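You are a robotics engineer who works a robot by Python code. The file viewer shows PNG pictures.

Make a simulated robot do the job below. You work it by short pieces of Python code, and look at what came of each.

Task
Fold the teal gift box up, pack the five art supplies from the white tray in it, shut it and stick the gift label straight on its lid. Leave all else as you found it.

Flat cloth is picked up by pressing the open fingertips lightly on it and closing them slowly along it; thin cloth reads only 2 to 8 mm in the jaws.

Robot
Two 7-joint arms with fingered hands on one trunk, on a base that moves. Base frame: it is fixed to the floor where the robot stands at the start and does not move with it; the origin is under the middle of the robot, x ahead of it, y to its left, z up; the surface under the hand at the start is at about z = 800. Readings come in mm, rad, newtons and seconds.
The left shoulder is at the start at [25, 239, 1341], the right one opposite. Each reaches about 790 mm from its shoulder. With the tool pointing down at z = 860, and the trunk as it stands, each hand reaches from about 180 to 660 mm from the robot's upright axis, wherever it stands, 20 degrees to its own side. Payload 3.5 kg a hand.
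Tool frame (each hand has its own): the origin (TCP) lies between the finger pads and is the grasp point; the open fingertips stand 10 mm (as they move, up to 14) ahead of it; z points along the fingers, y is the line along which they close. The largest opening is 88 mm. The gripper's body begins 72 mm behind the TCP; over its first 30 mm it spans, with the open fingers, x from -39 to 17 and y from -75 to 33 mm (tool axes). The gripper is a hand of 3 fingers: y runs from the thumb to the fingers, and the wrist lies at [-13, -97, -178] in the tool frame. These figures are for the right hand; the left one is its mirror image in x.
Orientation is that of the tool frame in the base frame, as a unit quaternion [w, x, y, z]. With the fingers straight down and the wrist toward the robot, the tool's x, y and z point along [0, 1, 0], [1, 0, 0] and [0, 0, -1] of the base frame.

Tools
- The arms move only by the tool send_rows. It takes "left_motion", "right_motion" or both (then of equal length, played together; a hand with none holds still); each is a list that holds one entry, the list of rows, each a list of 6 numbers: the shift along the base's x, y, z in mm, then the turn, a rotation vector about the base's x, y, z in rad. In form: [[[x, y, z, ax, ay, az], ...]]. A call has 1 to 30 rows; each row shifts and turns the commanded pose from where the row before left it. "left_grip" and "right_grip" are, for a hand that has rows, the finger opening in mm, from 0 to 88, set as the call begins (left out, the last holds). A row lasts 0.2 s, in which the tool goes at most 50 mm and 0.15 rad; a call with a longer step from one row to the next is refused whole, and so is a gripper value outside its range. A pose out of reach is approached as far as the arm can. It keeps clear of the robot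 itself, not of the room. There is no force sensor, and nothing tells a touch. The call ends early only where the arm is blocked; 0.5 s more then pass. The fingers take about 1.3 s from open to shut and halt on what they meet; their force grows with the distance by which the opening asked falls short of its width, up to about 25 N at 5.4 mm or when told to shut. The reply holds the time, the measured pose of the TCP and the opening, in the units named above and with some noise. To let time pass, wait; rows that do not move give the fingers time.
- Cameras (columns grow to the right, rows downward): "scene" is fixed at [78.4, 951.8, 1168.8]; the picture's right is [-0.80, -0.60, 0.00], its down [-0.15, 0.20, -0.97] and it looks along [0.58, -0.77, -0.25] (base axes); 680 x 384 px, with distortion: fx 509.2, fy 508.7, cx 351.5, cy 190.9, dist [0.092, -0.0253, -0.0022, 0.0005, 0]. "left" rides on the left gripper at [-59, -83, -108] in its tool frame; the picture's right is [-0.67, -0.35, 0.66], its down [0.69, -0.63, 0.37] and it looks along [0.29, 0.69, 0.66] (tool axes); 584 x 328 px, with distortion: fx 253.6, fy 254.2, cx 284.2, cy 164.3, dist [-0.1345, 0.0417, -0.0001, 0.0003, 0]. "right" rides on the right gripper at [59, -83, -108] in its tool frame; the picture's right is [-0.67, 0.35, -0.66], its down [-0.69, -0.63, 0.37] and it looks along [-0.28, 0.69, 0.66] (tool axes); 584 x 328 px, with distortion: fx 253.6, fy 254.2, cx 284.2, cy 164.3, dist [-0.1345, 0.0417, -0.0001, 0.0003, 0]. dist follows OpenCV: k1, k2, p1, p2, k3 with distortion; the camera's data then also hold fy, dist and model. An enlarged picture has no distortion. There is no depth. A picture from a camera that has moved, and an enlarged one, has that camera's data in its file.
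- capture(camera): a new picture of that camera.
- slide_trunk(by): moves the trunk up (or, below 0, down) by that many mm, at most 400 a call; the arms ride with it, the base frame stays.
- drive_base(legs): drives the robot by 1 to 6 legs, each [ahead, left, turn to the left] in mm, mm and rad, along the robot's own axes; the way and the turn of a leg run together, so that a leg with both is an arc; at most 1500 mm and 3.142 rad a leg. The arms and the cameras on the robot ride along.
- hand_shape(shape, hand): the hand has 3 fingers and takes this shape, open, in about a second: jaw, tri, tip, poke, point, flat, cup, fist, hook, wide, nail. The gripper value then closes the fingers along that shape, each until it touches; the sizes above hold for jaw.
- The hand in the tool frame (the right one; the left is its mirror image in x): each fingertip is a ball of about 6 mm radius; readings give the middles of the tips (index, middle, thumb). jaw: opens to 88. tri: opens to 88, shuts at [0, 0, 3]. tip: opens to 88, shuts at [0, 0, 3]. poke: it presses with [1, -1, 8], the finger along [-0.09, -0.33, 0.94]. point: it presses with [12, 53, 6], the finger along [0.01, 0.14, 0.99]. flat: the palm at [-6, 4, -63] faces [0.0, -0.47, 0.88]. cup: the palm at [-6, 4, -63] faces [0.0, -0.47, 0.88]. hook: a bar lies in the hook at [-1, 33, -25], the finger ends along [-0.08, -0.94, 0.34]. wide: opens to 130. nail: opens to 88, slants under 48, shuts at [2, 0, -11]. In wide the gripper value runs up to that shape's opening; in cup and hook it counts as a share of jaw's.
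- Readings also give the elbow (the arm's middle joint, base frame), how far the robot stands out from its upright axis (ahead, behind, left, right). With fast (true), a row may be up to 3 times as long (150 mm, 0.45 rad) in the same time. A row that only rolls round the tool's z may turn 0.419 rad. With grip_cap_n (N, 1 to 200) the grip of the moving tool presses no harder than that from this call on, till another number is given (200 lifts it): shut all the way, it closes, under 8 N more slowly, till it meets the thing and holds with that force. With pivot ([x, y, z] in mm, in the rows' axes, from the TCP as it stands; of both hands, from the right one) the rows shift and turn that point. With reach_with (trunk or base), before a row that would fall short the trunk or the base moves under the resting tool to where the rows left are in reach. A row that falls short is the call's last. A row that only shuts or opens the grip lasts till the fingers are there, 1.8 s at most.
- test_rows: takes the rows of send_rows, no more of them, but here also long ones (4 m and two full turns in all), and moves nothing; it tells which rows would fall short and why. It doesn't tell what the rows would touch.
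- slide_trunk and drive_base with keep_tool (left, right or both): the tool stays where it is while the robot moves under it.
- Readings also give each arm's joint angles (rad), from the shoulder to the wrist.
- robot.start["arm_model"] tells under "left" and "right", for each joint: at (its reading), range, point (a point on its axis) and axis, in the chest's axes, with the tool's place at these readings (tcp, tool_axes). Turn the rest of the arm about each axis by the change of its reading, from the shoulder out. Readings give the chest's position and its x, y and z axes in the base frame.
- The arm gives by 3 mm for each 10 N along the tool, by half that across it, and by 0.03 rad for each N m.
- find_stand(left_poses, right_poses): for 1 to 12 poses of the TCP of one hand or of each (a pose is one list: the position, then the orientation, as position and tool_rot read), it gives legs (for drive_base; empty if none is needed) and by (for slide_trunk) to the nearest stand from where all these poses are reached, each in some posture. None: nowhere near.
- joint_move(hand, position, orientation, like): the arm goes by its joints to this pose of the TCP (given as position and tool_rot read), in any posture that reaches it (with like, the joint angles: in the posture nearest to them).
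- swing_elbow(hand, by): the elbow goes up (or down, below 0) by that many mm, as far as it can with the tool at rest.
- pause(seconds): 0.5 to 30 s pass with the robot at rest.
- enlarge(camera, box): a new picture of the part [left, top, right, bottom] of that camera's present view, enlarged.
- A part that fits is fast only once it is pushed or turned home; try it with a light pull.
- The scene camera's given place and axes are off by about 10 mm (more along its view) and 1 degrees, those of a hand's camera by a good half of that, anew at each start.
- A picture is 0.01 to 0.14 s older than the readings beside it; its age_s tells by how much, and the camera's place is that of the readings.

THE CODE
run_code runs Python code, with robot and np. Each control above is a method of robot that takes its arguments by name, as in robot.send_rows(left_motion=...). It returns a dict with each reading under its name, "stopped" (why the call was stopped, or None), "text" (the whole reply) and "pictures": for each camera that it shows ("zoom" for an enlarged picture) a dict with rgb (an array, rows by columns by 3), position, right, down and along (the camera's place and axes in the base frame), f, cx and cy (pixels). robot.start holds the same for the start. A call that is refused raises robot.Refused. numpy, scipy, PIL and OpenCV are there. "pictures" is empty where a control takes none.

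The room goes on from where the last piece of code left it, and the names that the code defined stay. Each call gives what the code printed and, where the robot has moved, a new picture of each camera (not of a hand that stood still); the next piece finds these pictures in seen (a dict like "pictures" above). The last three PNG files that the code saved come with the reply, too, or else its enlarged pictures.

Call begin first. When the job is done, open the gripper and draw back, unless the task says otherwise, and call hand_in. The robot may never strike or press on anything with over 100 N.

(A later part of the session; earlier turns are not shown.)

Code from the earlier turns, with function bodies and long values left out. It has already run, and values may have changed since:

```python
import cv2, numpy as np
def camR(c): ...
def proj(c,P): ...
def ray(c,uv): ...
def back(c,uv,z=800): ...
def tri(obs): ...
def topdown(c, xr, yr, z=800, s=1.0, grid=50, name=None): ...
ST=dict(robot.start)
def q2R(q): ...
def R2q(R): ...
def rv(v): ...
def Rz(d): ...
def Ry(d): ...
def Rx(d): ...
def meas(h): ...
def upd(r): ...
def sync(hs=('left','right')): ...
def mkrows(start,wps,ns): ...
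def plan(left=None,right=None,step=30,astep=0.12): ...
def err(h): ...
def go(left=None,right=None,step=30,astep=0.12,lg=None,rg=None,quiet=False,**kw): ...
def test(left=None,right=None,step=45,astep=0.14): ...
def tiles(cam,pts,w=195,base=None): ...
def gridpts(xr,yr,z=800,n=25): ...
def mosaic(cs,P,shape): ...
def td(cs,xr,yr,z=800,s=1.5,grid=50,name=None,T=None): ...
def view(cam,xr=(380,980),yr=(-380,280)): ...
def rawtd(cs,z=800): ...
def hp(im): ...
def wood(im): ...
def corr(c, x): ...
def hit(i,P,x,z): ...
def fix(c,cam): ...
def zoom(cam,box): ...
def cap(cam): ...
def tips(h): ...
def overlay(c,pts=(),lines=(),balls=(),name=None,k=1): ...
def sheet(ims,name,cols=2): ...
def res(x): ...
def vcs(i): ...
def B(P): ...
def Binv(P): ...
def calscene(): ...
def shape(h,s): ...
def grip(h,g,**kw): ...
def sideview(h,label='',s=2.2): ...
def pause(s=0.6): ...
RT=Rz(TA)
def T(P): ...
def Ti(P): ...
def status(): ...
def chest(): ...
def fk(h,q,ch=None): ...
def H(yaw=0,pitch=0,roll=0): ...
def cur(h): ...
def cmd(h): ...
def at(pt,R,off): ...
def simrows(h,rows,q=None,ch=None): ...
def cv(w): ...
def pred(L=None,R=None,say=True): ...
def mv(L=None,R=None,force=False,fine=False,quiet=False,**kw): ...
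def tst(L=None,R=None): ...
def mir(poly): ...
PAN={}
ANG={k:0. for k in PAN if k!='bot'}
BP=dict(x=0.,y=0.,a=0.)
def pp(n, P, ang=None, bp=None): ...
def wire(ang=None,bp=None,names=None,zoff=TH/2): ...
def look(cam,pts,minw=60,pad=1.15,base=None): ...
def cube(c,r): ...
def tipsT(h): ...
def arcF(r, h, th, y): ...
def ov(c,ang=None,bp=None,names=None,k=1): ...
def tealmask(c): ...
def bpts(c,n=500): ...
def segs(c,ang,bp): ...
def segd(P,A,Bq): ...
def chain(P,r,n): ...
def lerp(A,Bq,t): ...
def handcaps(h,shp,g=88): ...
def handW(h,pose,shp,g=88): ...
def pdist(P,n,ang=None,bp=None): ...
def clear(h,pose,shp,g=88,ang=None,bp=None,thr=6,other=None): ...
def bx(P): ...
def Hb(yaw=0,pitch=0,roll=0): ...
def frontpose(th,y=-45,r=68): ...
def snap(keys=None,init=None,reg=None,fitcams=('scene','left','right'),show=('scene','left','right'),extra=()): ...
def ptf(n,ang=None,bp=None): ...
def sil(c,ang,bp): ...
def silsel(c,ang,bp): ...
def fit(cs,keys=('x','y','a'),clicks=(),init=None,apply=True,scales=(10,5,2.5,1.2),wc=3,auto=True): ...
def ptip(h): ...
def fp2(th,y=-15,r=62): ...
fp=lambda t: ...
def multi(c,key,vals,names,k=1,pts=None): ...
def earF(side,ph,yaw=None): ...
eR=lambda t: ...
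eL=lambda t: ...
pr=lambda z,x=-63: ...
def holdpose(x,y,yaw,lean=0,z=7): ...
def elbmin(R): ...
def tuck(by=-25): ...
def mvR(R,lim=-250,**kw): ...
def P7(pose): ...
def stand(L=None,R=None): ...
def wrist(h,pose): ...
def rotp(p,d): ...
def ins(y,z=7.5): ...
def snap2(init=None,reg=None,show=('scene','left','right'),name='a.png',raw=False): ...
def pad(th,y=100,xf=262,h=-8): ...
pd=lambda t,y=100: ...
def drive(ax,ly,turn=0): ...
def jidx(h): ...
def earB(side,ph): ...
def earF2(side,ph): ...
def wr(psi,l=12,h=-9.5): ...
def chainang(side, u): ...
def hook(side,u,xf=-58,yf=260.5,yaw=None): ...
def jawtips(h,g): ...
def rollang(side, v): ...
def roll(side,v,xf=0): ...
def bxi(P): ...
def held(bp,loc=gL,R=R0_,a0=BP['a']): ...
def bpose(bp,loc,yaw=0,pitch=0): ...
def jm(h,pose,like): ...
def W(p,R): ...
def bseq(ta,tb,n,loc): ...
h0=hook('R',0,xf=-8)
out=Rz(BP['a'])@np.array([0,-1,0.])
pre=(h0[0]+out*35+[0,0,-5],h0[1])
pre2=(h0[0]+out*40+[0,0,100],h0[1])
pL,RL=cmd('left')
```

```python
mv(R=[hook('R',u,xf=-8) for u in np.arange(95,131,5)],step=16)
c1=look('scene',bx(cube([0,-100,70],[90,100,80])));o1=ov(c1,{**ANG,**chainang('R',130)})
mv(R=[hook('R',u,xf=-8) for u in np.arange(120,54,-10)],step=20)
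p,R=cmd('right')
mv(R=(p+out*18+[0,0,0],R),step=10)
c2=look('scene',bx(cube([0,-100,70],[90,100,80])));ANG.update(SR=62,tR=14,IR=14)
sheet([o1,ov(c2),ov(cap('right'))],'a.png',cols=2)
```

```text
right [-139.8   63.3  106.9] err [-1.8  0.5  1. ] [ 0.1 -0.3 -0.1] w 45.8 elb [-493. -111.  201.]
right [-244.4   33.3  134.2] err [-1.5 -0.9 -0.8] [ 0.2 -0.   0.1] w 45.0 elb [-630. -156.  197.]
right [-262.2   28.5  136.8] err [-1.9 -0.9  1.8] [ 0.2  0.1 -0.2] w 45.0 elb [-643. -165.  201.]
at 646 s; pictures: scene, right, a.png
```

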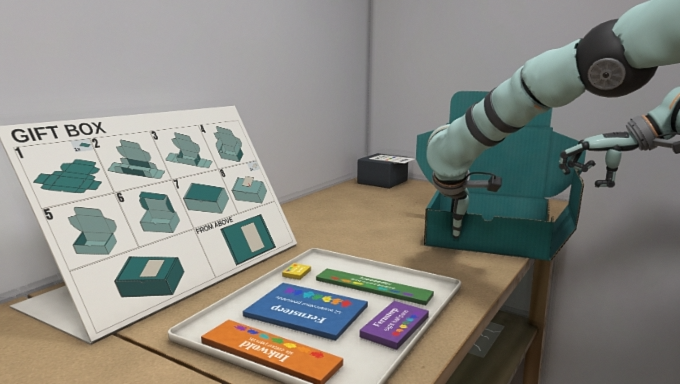

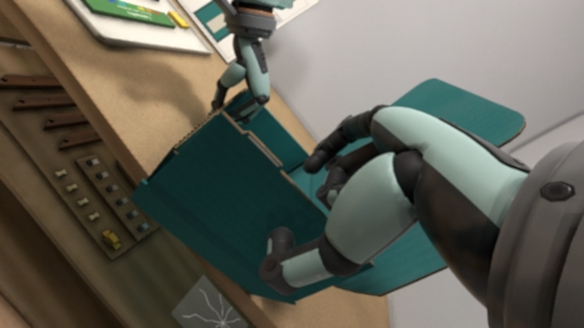

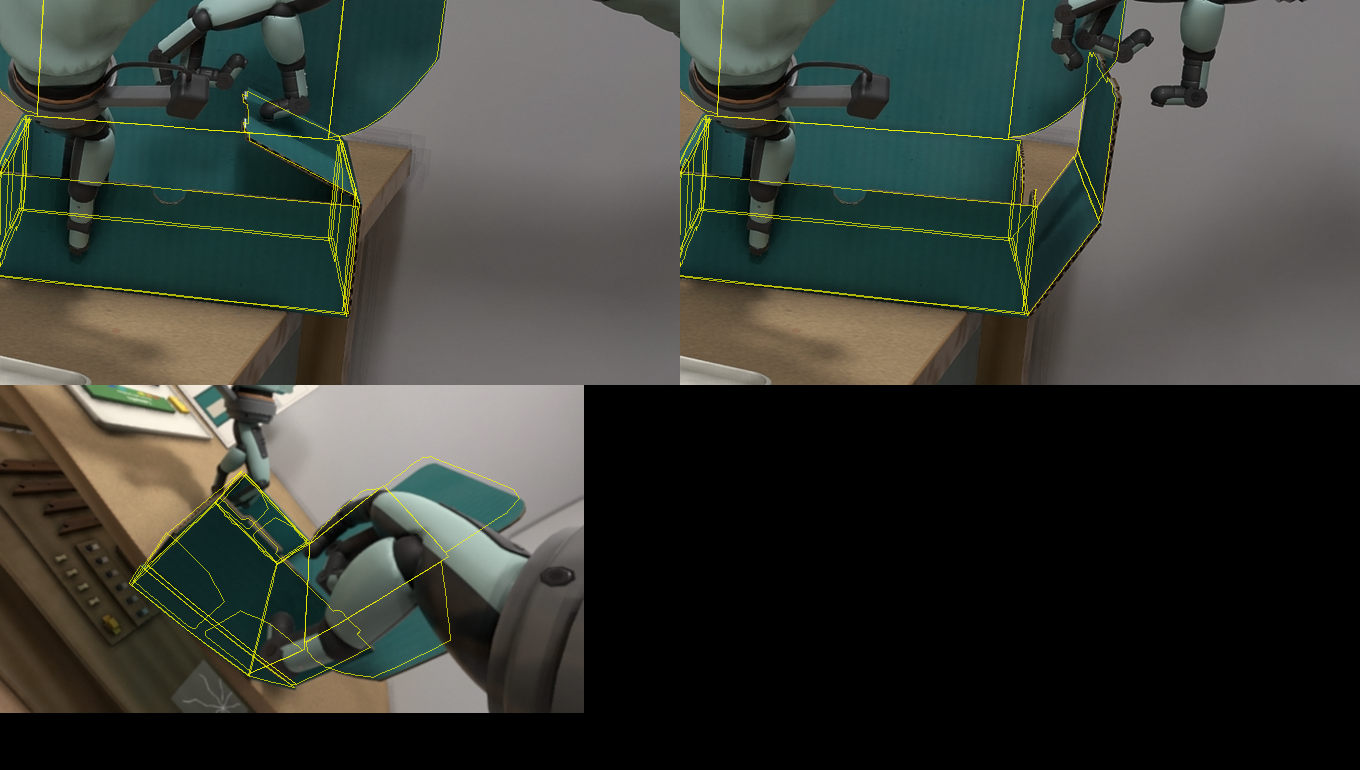

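```python
p,R=cmd('right')
mv(R=[(p+[0,0,45],R),(p+[0,0,45]+out*60,R)],step=20)
shape('right','jaw')
P30,g30=roll('R',30)
a0=(P30[0]+out*22+[0,0,45],P30[1]);a1=(P30[0]+out*18,P30[1])
print(clear('right',a0,'jaw',80),'|',clear('right',a1,'jaw',80))
mvR([a0,a1],rg=80,fine=True)
for v in (30,40,50,60,70,80,90):
    P,g=roll('R',v);mv(R=P,rg=g,step=12,quiet=v<90)
cs=snap2(rollang('R',90),reg=bx(cube([0,-100,60],[90,100,70])),raw=True)
```

```text
pred right elbow end [-710. -148.  212.] min y -166.0 min z 197.0 q [-0.41  0.34 -0.36  2.51  0.36 -1.24  0.52] short 24.2 FLAG
Traceback (most recent call last):
  File "code136", line 2, in <module>
    mv(R=[(p+[0,0,45],R),(p+[0,0,45]+out*60,R)],step=20)
    ~~^^^^^^^^^^^^^^^^^^^^^^^^^^^^^^^^^^^^^^^^^^^^^^^^^^
  File "code22", line 33, in mv
    if not pred(L,R,False) and not force: raise RuntimeError('guard')
                                          ^^^^^^^^^^^^^^^^^^^^^^^^^^^
RuntimeError: guard
at 646 s; pictures: none, as the robot has not moved
```

```python
p,R=cmd('right');print(tipsT('right'),pp('IR',[0,-269,0]))
P30,g30=roll('R',30);a1=(P30[0]+out*18,P30[1]);print(a1[0])
for dz in (15,25,35):
    for o in (0,20,40,60):
        print(dz,o,clear('right',(p+[0,0,dz]+out*o,R),'nail',45,thr=8),pred(R=(p+[0,0,dz]+out*o,R),say=False))
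pred(R=a1)
```

```text
[[-239.159   34.458  156.077]
 [-276.215   16.121  173.325]
 [-291.597   20.294  137.486]] [-257.341   22.249  146.222]
[-331.219    4.172  112.842]
15 0  True
15 20  True
15 40  True
15 60  True
25 0  True
25 20  True
25 40  True
25 60  True
35 0  True
35 20  True
35 40  True
pred right elbow end [-705. -170.  218.] min y -174.0 min z 206.0 q [-0.39  0.41 -0.4   2.51  0.31 -1.19  0.6 ] short 12.4 FLAG
35 60  False
pred right elbow end [-747. -183.  243.] min y -183.0 min z 209.0 q [-0.53  0.48 -0.44  2.35 -0.02 -0.67  0.59] short 0.0
at 646 s; pictures: none, as the robot has not moved
```

```python
mv(R=[(p+[0,0,15],R),(p+[0,0,15]+out*55,R),(a1[0]+out*8+[0,0,8],a1[1])],step=20)
print(clear('right',cmd('right'),'jaw',88,thr=12))
shape('right','jaw')
mvR([a1],rg=80,fine=True)
for v in (30,40,50,60,70,80,90):
    P,g=roll('R',v);mv(R=P,rg=g,step=12,quiet=v<90)
cs=snap2(rollang('R',90),reg=bx(cube([0,-100,60],[90,100,70])),raw=True)
```

```text
right [-340.8    0.5  122.7] err [-1.8 -1.5  1.9] [ 0.3 -0.1  0.1] w 45.0 elb [-753. -185.  248.]

right [-333.8    3.4  111.6] err [-2.5 -0.7 -1.2] [-0.  -0.  -0.2] w 80.0 elb [-745. -180.  244.]
right [-202.8   40.8   73.8] err [-3.9  0.5 -1. ] [-0.2 -0.3 -0.1] w 65.7 elb [-612. -145.  190.]
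at 657 s; pictures: scene, right, a.png
```

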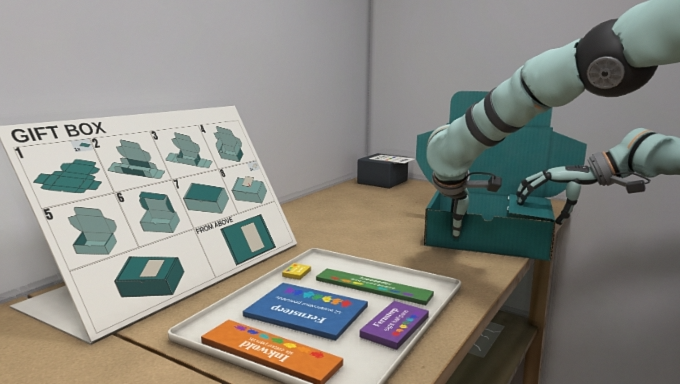

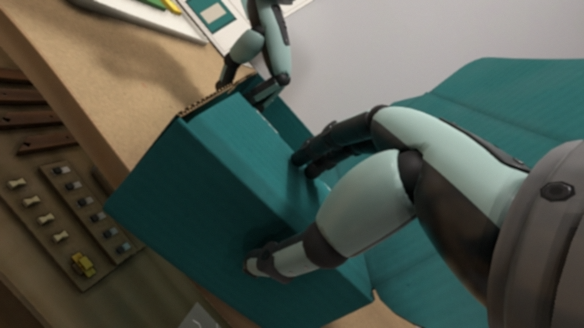

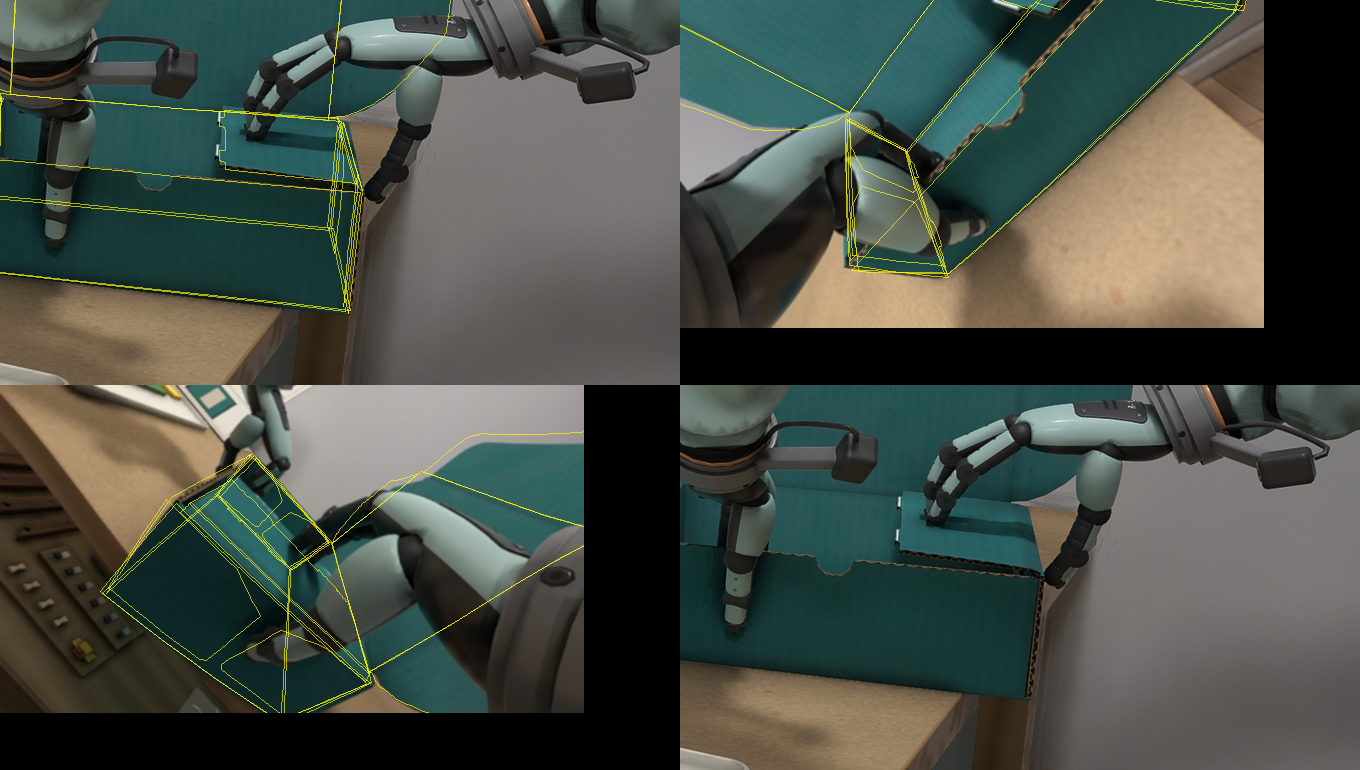

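```python
ANG.update(F=88)
for v in (100,110,120):
    P,g=roll('R',v);mv(R=P,rg=g,step=8,quiet=v<120)
c1=look('scene',bx(cube([0,-100,60],[90,100,70])));o1=ov(c1,{**ANG,**rollang('R',120)})
for v in (130,140,150,157):
    P,g=roll('R',v);mv(R=(P[0]+[0,0,2],P[1]),rg=g,step=8)
c2=look('scene',bx(cube([0,-100,60],[90,100,70])));ANG.update(rollang('R',157))
sheet([o1,ov(c2),ov(cap('right')),cap('left')],'a.png',cols=2)
```

```text
right [-201.7   41.1   54.7] err [-2.5  0.9 -0.3] [-0.2 -0.  -0.1] w 54.2 elb [-574. -142.  192.]
right [-203.8   40.5   52. ] err [-2.7  0.9  0.4] [-0.2 -0.  -0.1] w 49.5 elb [-562. -140.  193.]
right [-205.    39.8   45.2] err [-1.2  0.9 -0.3] [-0.2 -0.  -0. ] w 41.2 elb [-553. -134.  192.]
right [-209.1   38.1   38.4] err [-1.9  0.1 -1.4] [-0.1 -0.3 -0. ] w 31.7 elb [-559. -135.  190.]
right [-209.3   36.5   36.1] err [ 0.5 -0.7 -0.5] [-0.2 -0.3 -0.1] w 30.2 elb [-562. -138.  193.]
at 662 s; pictures: scene, right, a.png
```

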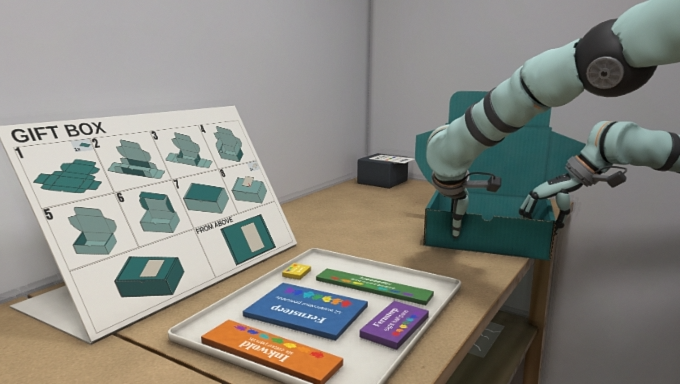

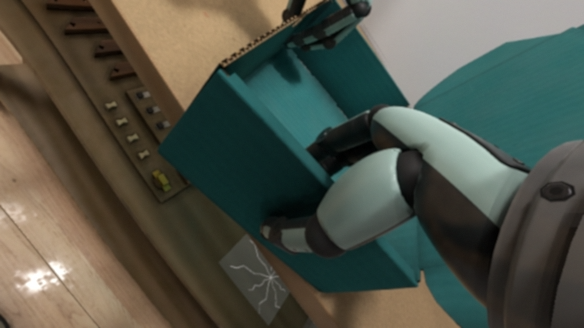

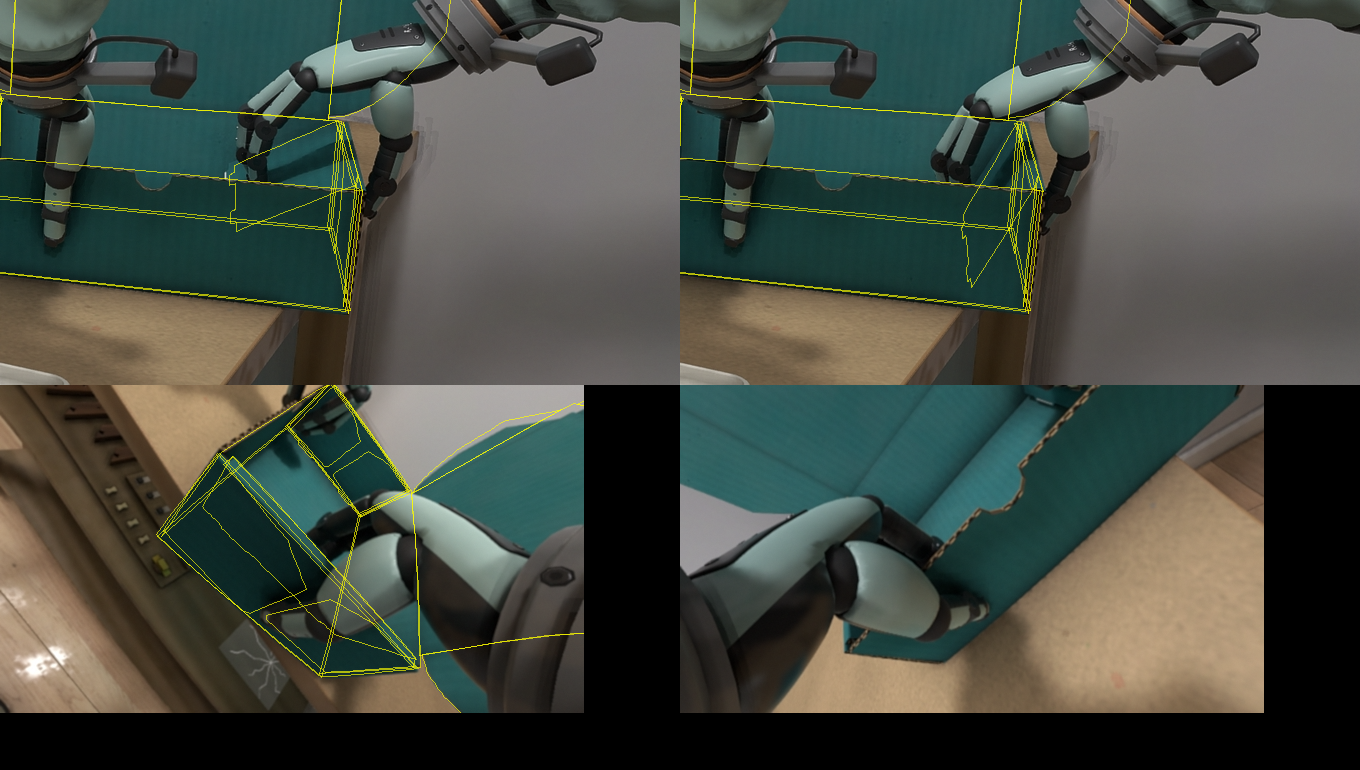

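```python
P,g=roll('R',168);mv(R=(P[0]+[0,0,3],P[1]),rg=g,step=5)
P,g=roll('R',180);mv(R=(P[0]+[0,0,4.5],P[1]),rg=0,step=3);pause(1);print(ST['right_gripper_width'],err('right')[0]@RT)
za=zoom('left',[320,0,440,68])
sheet([za,cap('right')],'a.png',cols=2)
```

```text
right [-213.7   37.2   34.8] err [0.4 1.1 0.8] [-0.1 -0.2 -0. ] w 23.9 elb [-563. -137.  189.]
right [-217.9   35.6   34.5] err [1.  0.8 1. ] [ 0.2 -0.4 -0.1] w 21.2 elb [-566. -137.  190.]
21.3 [0.931 3.642 2.2  ]
at 665 s; pictures: scene, right, a.png
```

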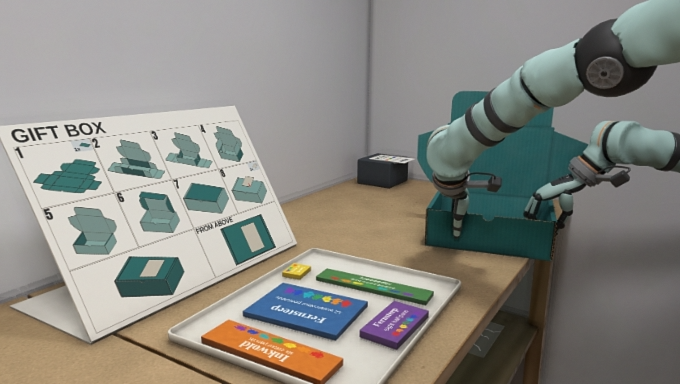

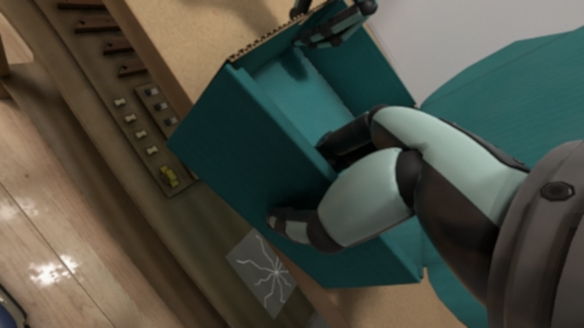

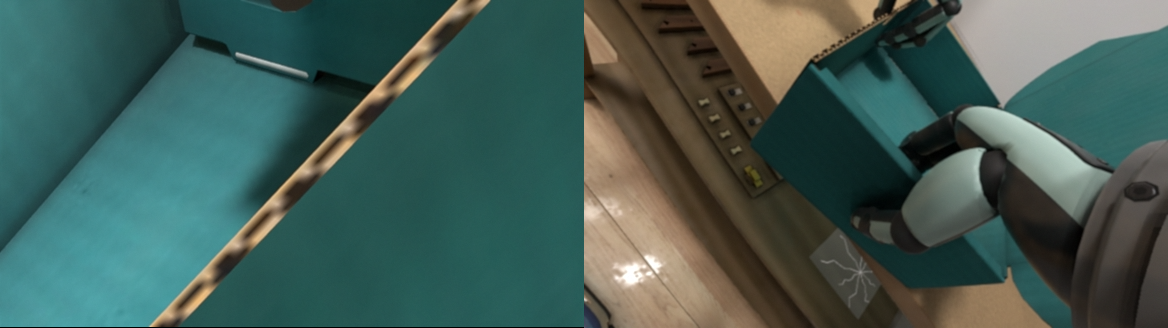

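```python
ims=[]
for dz in (6.5,8.5,10.5,12.5):
    mv(R=(P[0]+[0,0,dz],P[1]),rg=0,step=2);pause(0.5);w_=ST['right_gripper_width'];print(w_,err('right')[0]@RT,err('left')[0]@RT)
    ims.append(zoom('left',[320,0,440,68]))
    if w_<10: break
sheet(ims+[look('scene',bx(cube([0,-60,40],[90,100,50])))],'a.png',cols=2)
```

```text
right [-218.9   36.5   36. ] err [0.  1.7 0.5] [ 0.2 -0.1  0. ] w 21.3 elb [-563. -139.  193.]
21.3 [0.033 1.723 0.5  ] [ 0.094 -0.867  2.2  ]
right [-218.7   36.    36.4] err [ 0.3  1.2 -1.1] [ 0.3 -0.   0. ] w 20.6 elb [-565. -137.  188.]
19.9 [-0.137  1.037 -1.6  ] [ 0.073 -1.066  2.2  ]
right [-220.2   36.1   38.4] err [-1.2  1.3 -1.1] [ 0.1  0.1 -0.3] w 19.7 elb [-565. -133.  190.]
19.5 [-1.331  1.158 -1.2  ] [ 0.144 -0.369  2.2  ]
right [-219.7   35.1   40.6] err [-0.7  0.3 -0.9] [ 0.1  0.1 -0.3] w 19.2 elb [-565. -133.  190.]
19.0 [-0.726  0.192 -0.9  ] [ 0.264 -0.18   2.5  ]
at 669 s; pictures: scene, right, a.png
```

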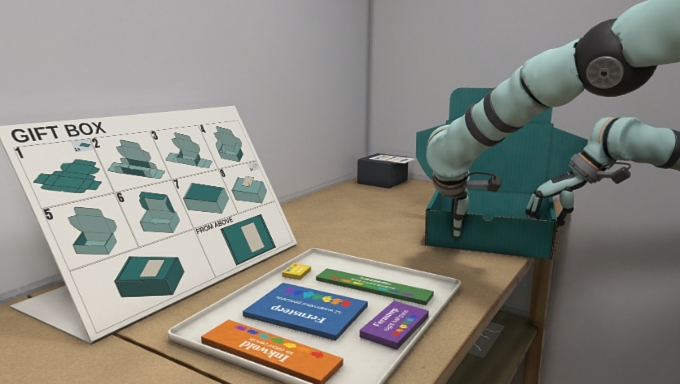

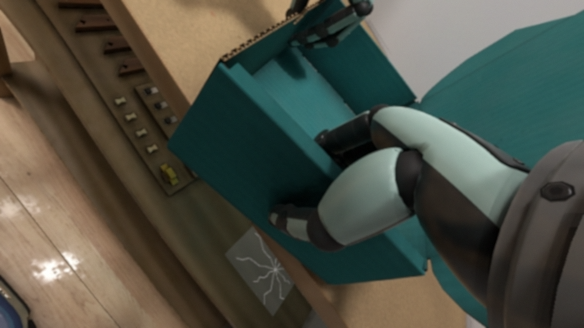

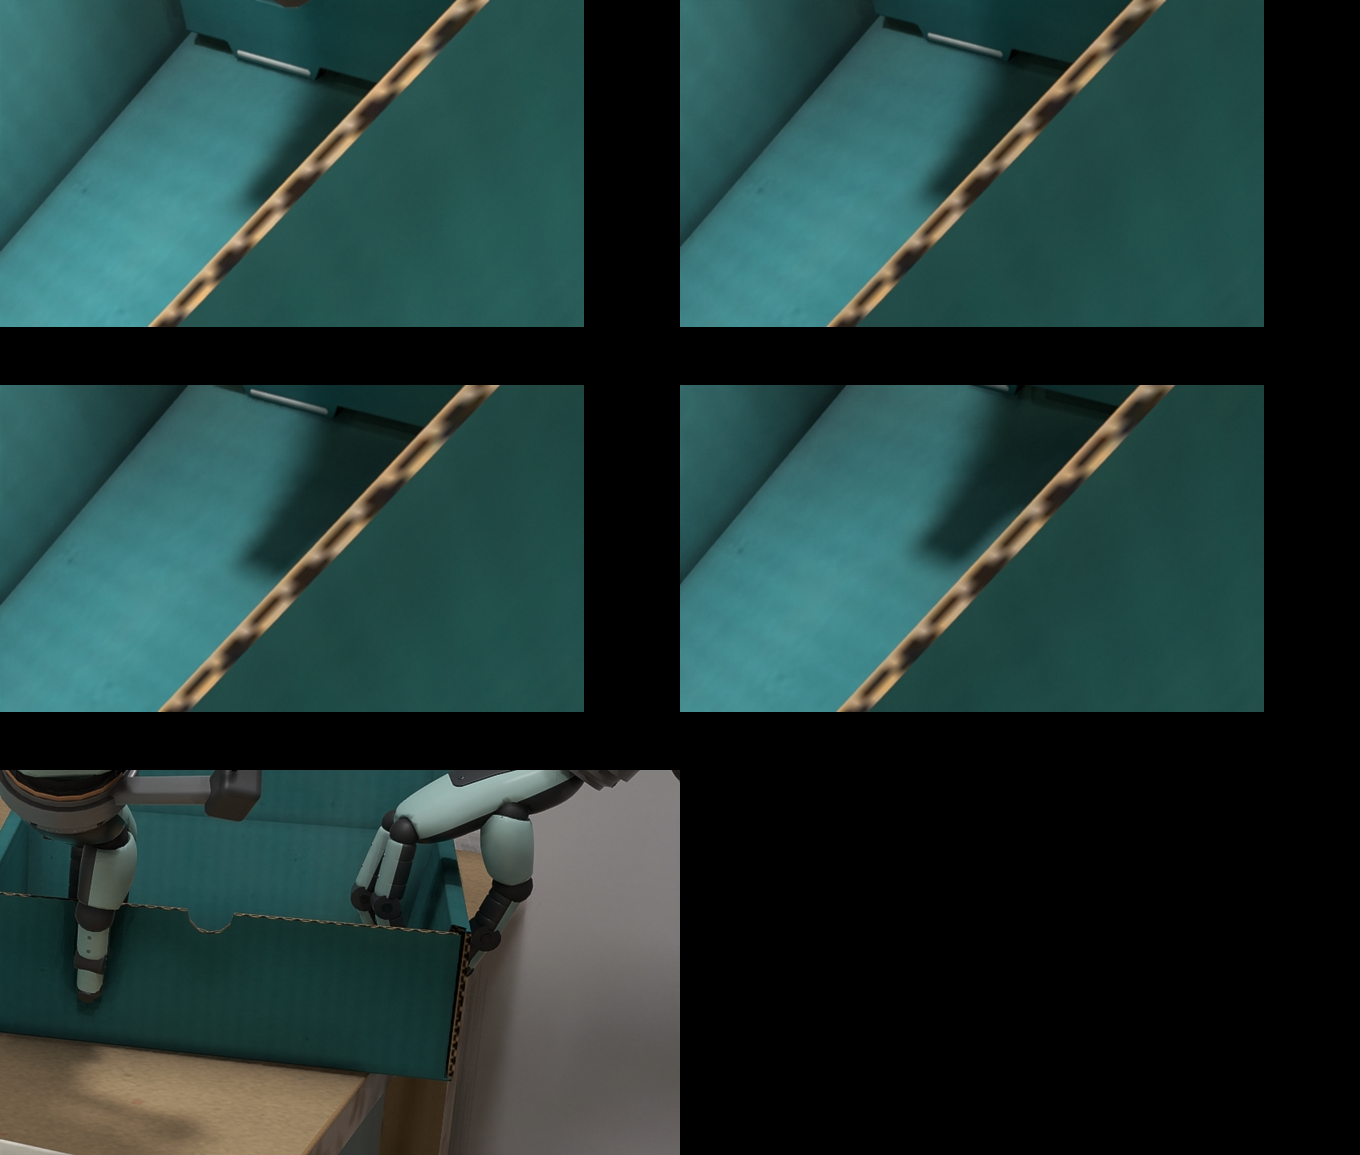

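```python
mv(R=(P[0]+[0,0,6],P[1]),rg=0,step=2)
ims=[]
for o in (2,4,6):
    mv(R=(P[0]+[0,0,6]+out*o,P[1]),rg=0,step=2);pause(0.5);w_=ST['right_gripper_width'];print(o,w_,err('right')[0]@RT,err('left')[0]@RT)
    ims.append(zoom('left',[320,0,440,68]))
    if w_<10: break
sheet(ims+[look('scene',bx(cube([0,-60,40],[90,100,50])))],'a.png',cols=2)
```

```text
right [-219.3   34.4   35. ] err [-0.4 -0.3  0. ] [ 0.1  0.1 -0.3] w 9.8 elb [-565. -133.  190.]
right [-221.3   34.9   34.8] err [-0.4  0.7 -0.2] [ 0.1  0.1 -0.3] w 9.5 elb [-566. -134.  190.]
2 9.4 [-0.428  0.482 -0.2  ] [ 0.642 -0.42   2.1  ]
at 673 s; pictures: scene, right, a.png
```

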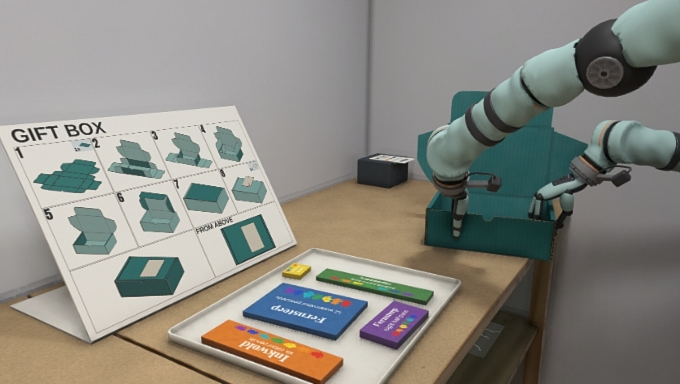

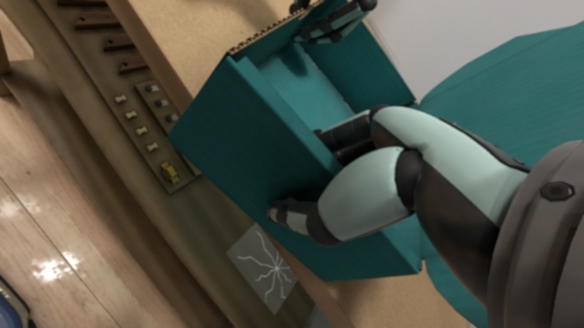

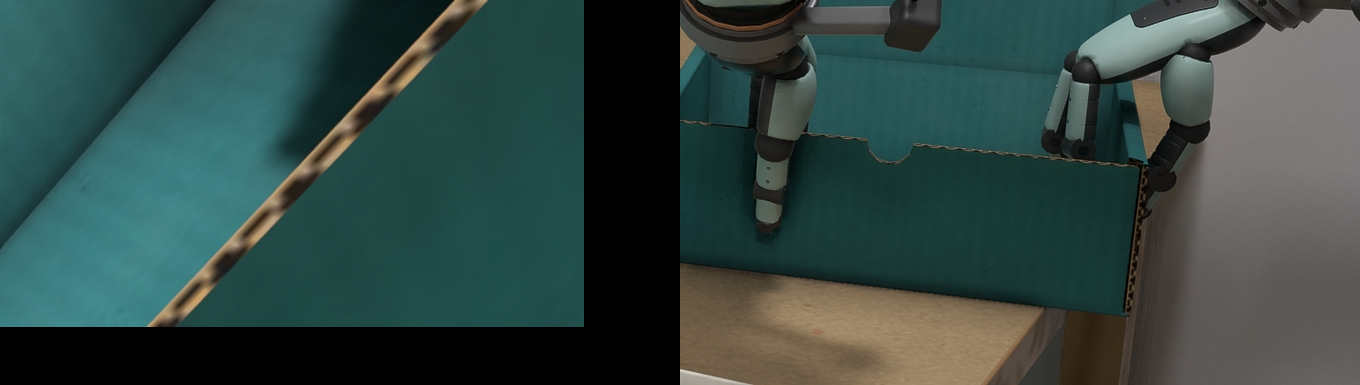

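```python
ANG.update(SR=90,tR=90,IR=90)
pL,RL=cmd('left')
mv(L=(pL+[0,0,3],RL),step=2)
mv(L=(pL+[0,0,3],RL),lg=40);pause(0.5)
mv(L=[(pL+[0,0,70],RL)],step=15)
c=cap('left');za=look('left',bx(np.array([[-70,-108,0],[70,-108,0],[0,-108,40],[0,-80,0.]])))
sheet([ov(c),za],'a.png',cols=2);status()
```

```text
left [-76.5 147.9  34.7] err [ 0.3 -0.4 -0.3] [-0.5 -0.2 -0.2] w 0.0 elb [-319.  333.  369.]
left [-76.6 149.9  34.1] err [ 0.2  1.6 -0.9] [-0.5 -0.3 -0.2] w 38.1 elb [-313.  335.  370.]
left [-76.  149.1 102.6] err [0.9 0.9 0.6] [-0.5 -0.3 -0.2] w 38.1 elb [-281.  379.  453.]
left tcpT [-76.  149.1 102.6] elbowT [-281.  379.  453.] q [1.541, 0.222, -2.213, 0.84, -0.124, 0.545, 1.632] jaw 38.1
right tcpT [-221.7   35.1   34.7] elbowT [-567. -137.  190.] q [0.045, 0.291, -0.438, 1.868, 0.482, -1.325, 0.646] jaw 9.8
baseT [-619.  178.] out [577.0, 265.0, 304.0, 382.0] rightmost -204 chest [-637.  176.  483.] [-357.0, 97.0]
at 678 s; pictures: scene, left, a.png
```

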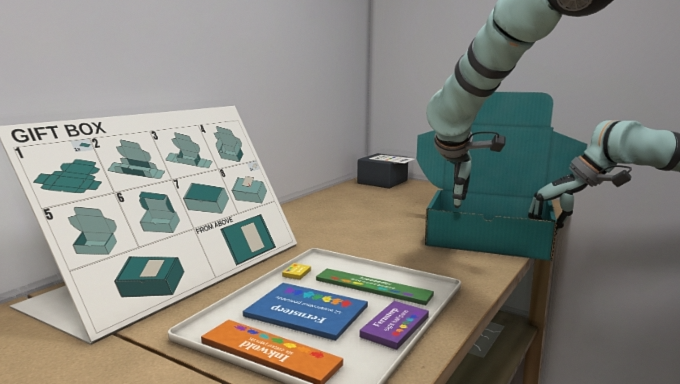

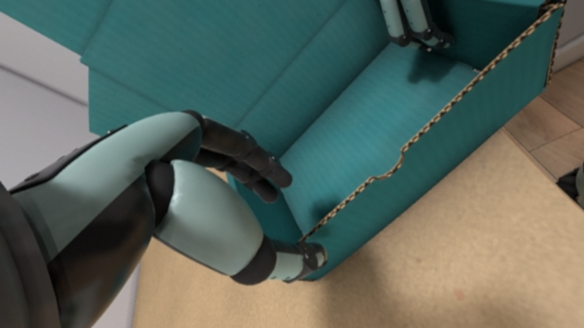

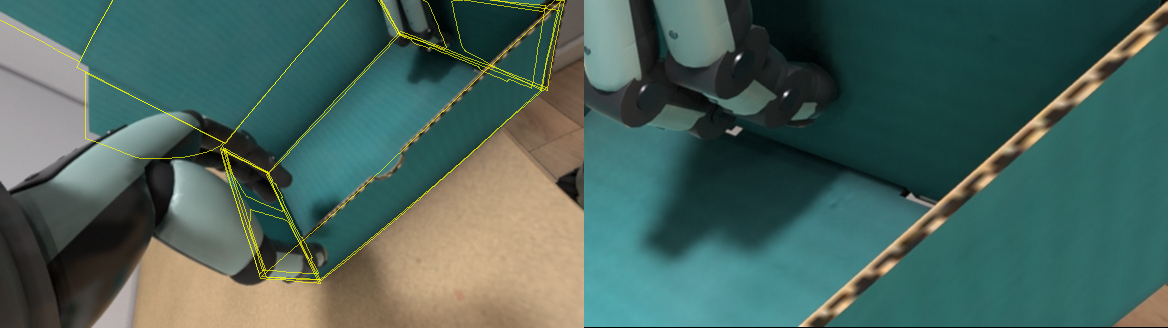

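```python
p,R=cmd('right')
mv(R=(p-out*2,R),rg=50);pause(1.5)
za=look('left',bx(np.array([[-70,-108,0],[70,-108,0],[0,-108,40],[0,-80,0.]])))
cs=snap2(show=('scene','left','right'))
sheet([ov(cs['scene']),cs['scene'],za,ov(cs['right'])],'a.png',cols=2)
```

```text
right [-219.2   35.    33.9] err [-0.2  0.2 -1.1] [-0.1  0.2 -0. ] w 13.5 elb [-569. -136.  189.]
at 680 s; pictures: scene, right, a.png
```

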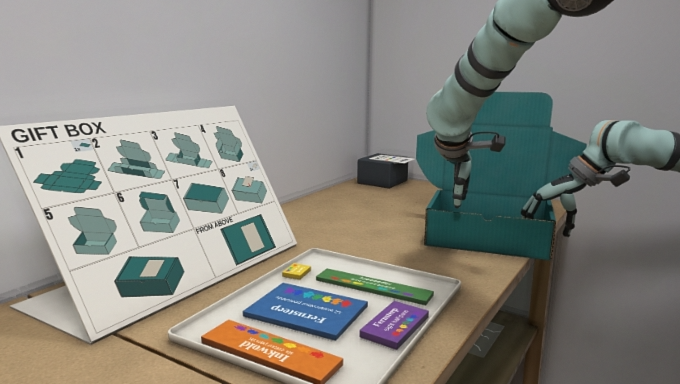

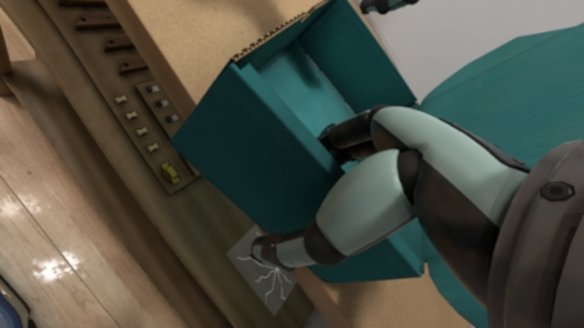

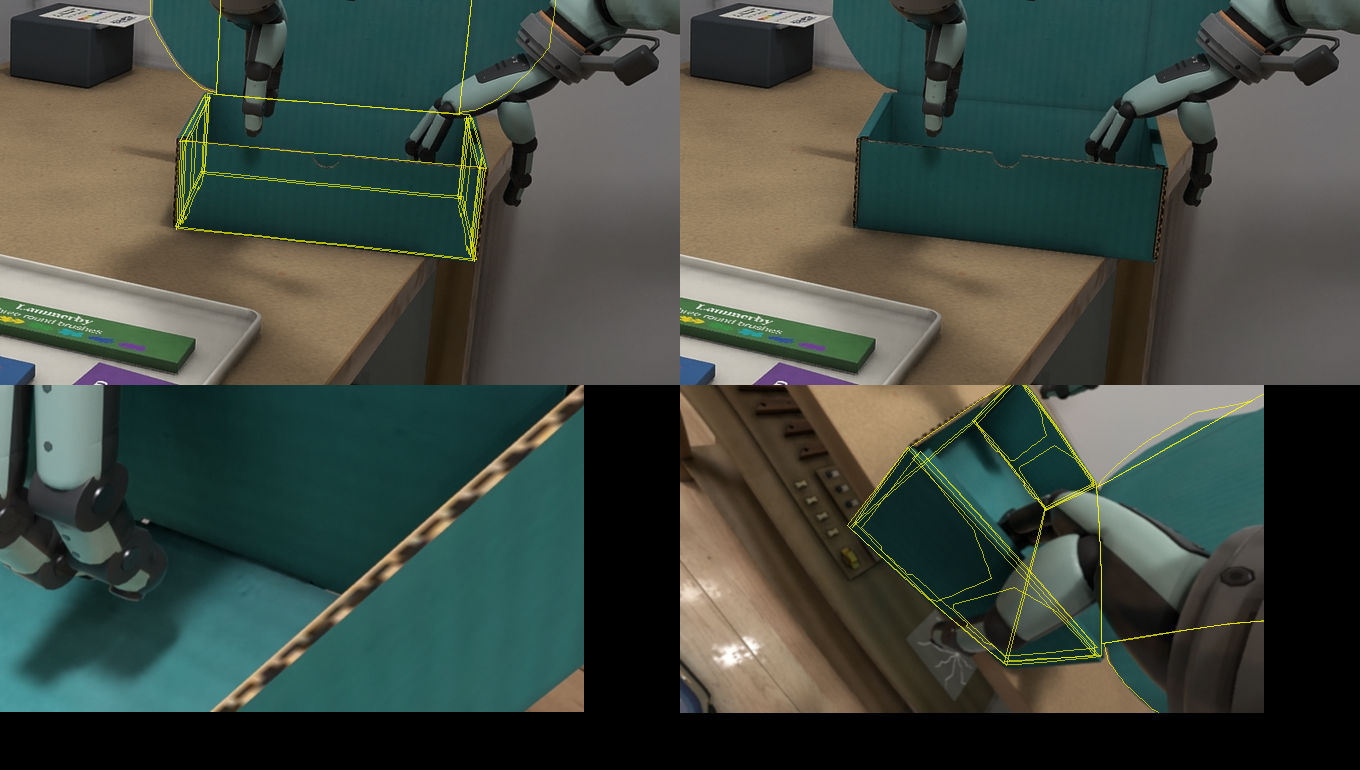

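```python
pL,RL=cmd('left')
Wl=[(pL+[-10,30,40],RL),(np.array([-150,330,190.]),H(-70,0))]
pred(L=Wl);mv(L=Wl)
status()
b0=np.array([BP['x'],BP['y'],BP['a']]);print(bxi(cmd('right')[0]))
for b1 in ((-70,140,0),(-90,140,0),(-90,140,-20)):
    b1=np.array(b1,float)
    pred(R=[bpose(b0*(1-t)+b1*t,[2,-112,35],90) for t in np.linspace(0.1,1,10)])
print(PAN['wL'],PAN['tuck'],PAN['lid'],PAN['eFL'])
```

```text
pred left elbow end [-323.  553.  580.] min y 388.0 min z 472.0 q [ 1.78  0.93 -2.29  1.71 -0.13  0.29  1.58] short 0.0 
left [-150.1  332.6  188.5] err [-0.1  2.6 -1.5] [-0.4 -0.3 -0. ] w 38.1 elb [-325.  554.  579.]
left tcpT [-150.1  332.6  188.5] elbowT [-325.  554.  579.] q [1.778, 0.934, -2.29, 1.71, -0.115, 0.284, 1.567] jaw 38.1
right tcpT [-219.4   35.7   35.3] elbowT [-564. -137.  190.] q [0.052, 0.29, -0.438, 1.861, 0.483, -1.326, 0.646] jaw 49.7
baseT [-619.  178.] out [502.0, 265.0, 453.0, 381.0] rightmost -203 chest [-636.  179.  482.] [-357.0, 97.0]
[  -2.  -111.8   35. ]
pred right elbow end [-311.  -57.  354.] min y -201.0 min z 196.0 q [ 1.06  0.22 -0.5   0.15  1.86 -1.43 -1.4 ] short 3.7 FLAG
pred right elbow end [-344. -110.  310.] min y -205.0 min z 196.0 q [ 0.86  0.35 -0.57  0.63  1.83 -1.44 -1.14] short 0.0 
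pred right elbow end [-409. -169.  266.] min y -195.0 min z 194.0 q [ 0.58  0.49 -0.6   1.21  1.54 -1.2  -0.59] short 0.0 
('lid', (0, 104.5), (1, 0, 0), [(153, 104.5), (156, 117), (164, 130), (176, 143), (195, 157), (216, 169.5), (270, 169.5), (293, 104.5)]) ('lid', (299.5, 0), (0, -1, 0), [(299.5, -99), (299.5, 99), (350, 99), (363, 93), (368, 80), (368, -80), (363, -93), (350, -99)]) ('B', (151.5, 0), (0, -1, 0), [(151.5, -104.5), (151.5, 104.5), (299.5, 104.5), (299.5, -104.5)]) ('F', (0, 112.5), (1, 0, 0), [(-79.5, 112.5), (-79.5, 180), (-83, 183.5), (-133, 183.5), (-145, 158), (-148, 112.5)])
at 683 s; pictures: scene, left
```

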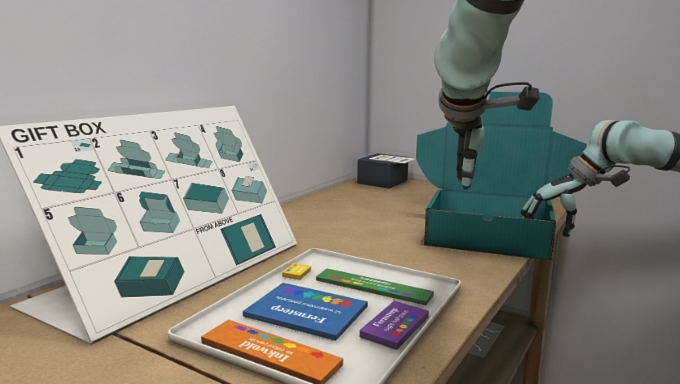

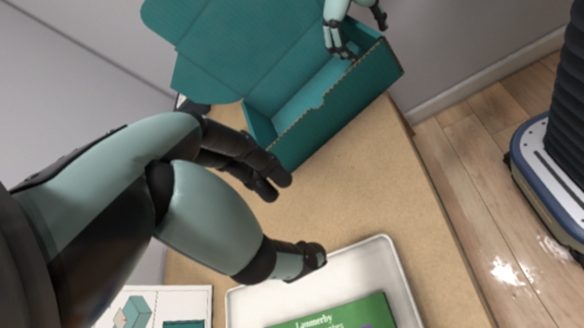

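```python
b1=np.array([-90,140,0.]);locR=[-2,-112,35.5]
mv(R=bpose(b0,locR,90),rg=0);pause(1.2);print(ST['right_gripper_width'])
mv(R=[bpose(b0*(1-t)+b1*t,[-2,-112,36],90) for t in np.linspace(0,1,19)[1:]],step=12,astep=0.08)
cs=snap2(dict(x=b1[0],y=b1[1],a=b1[2]));status()
```

```text
right [-220.4   36.3   35.3] err [-1.2  1.5 -0.2] [ 0.1  0.1 -0. ] w 0.8 elb [-566. -138.  191.]
2.4
right [-93.2  28.   36.4] err [-1.2 -0.   0.4] [ 0.  -0.1 -0.1] w 1.3 elb [-353. -121.  307.]
left tcpT [-150.1  333.1  189.3] elbowT [-325.  553.  578.] q [1.782, 0.935, -2.292, 1.717, -0.115, 0.279, 1.569] jaw 38.1
right tcpT [-93.2  28.   36.4] elbowT [-353. -121.  307.] q [0.817, 0.372, -0.569, 0.724, 1.817, -1.449, -1.086] jaw 1.3
baseT [-619.  178.] out [591.0, 265.0, 453.0, 373.0] rightmost -195 chest [-636.  177.  483.] [-357.0, 97.0]
at 691 s; pictures: scene, right, a.png
```

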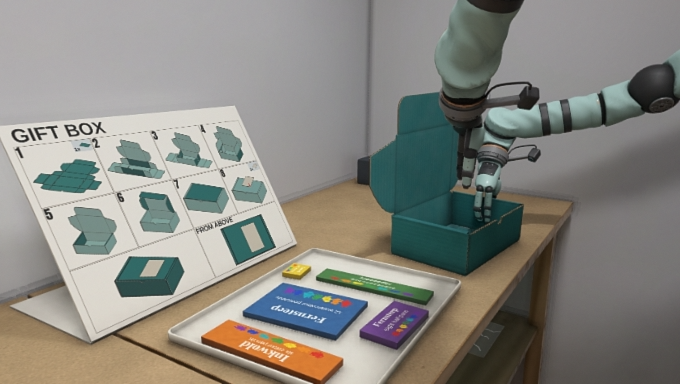

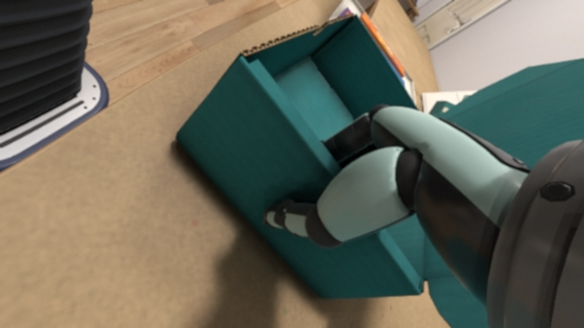

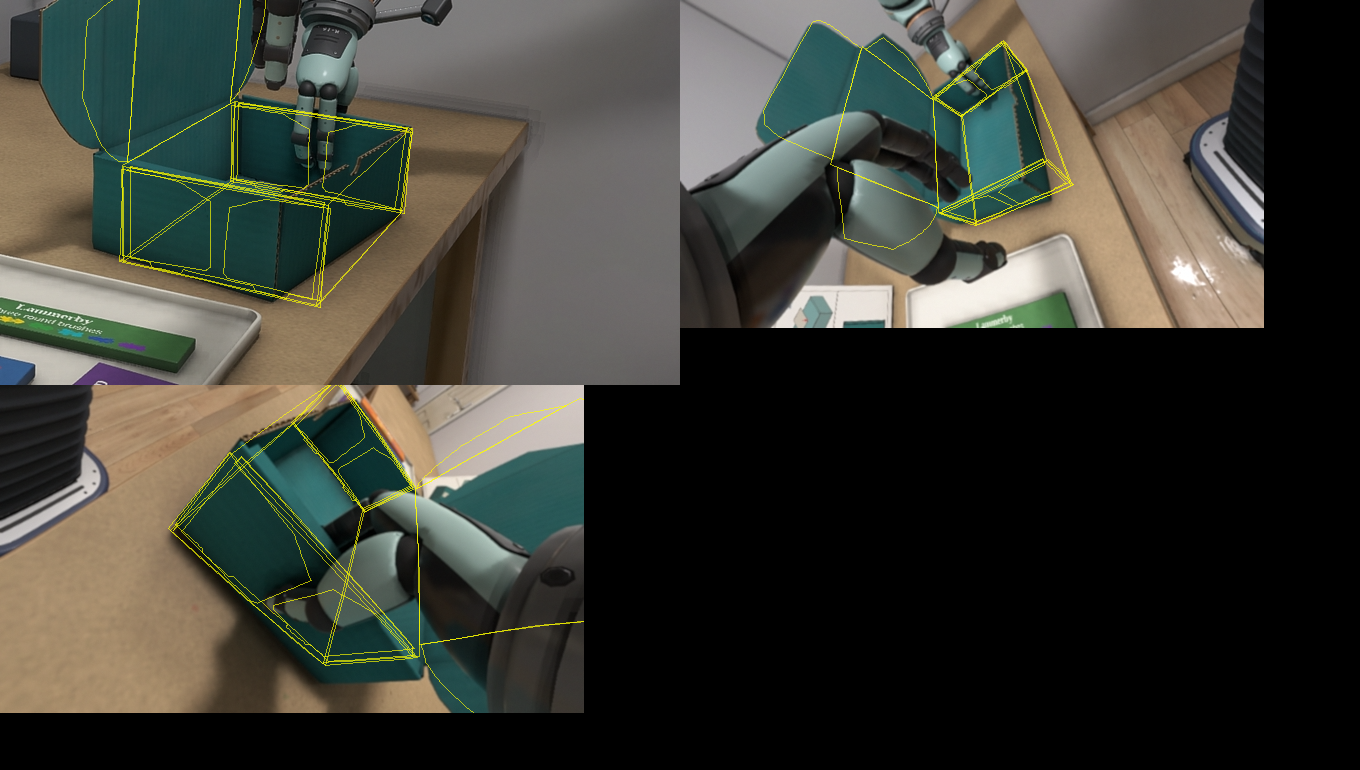

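```python
z1=look('scene',np.array(cube([-92,30,45],[70,40,45])));z2=zoom('right',[220,110,400,260]);z3=zoom('left',[240,30,360,130]);z4=look('scene',bx(cube([0,0,30],[90,120,35])))
sheet([z1,z2,z3,z4],'a.png',cols=2);print(tipsT('right'))
```

```text
[[-98.83   33.277  32.488]
 [-84.434  31.659  33.217]
 [-94.755  16.472  34.598]]
at 691 s; pictures: a.png
```

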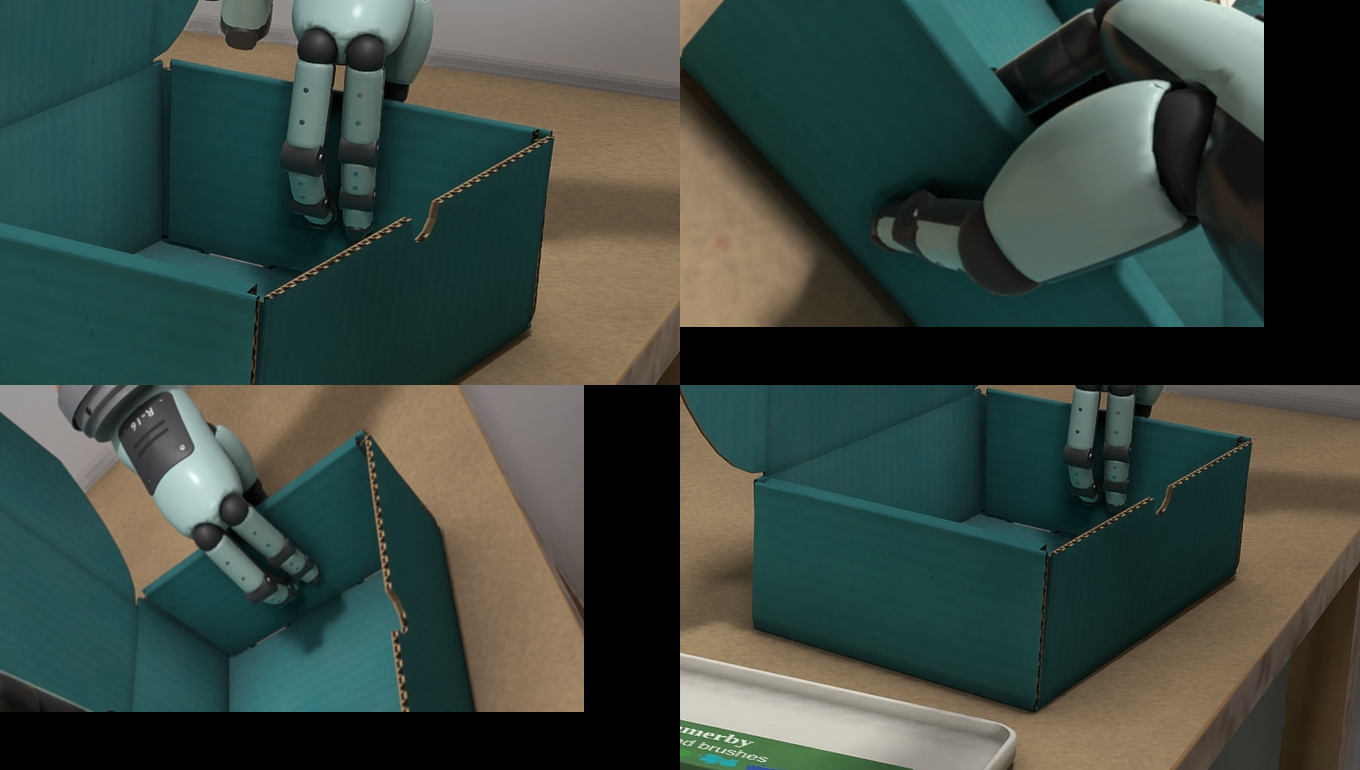

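```python
p,R=cmd('right')
mv(R=(p+[0,0,-3.5],R),step=2)
mv(R=(p+[0,0,-3.5],R),rg=25);pause(0.6)
mv(R=(p+[0,0,-2],R),rg=45);pause(0.5)
mvR([(p+[0,0,60],R),(p+[-40,-10,110],R),(np.array([-260,-30,160.]),H(45,-5))],step=20)
cA=look('scene',bx(cube([0,0,30],[90,120,45])));cB=cap('right');cC=cap('left')
sheet([cA,cB,cC],'a.png',cols=2)
```

```text
right [-92.5  27.4  35. ] err [-0.5 -0.6  2.5] [ 0.  -0.2 -0.1] w 1.3 elb [-351. -119.  303.]
right [-92.8  27.6  33.8] err [-0.8 -0.4  1.3] [-0.1 -0.1 -0.1] w 27.5 elb [-352. -121.  307.]
right [-93.5  26.1  33.9] err [-1.5 -1.9 -0.1] [-0.1 -0.1 -0.1] w 42.6 elb [-351. -115.  302.]
tuck [-384. -202.  314.] -> [-388. -191.  303.]
tuck [-388. -191.  303.] -> [-396. -167.  281.]
right [-259.2  -32.9  159.3] err [ 0.8 -2.9 -0.7] [ 0.2 -0.1  0.2] w 44.6 elb [-582. -218.  226.]
at 702 s; pictures: scene, right, a.png
```

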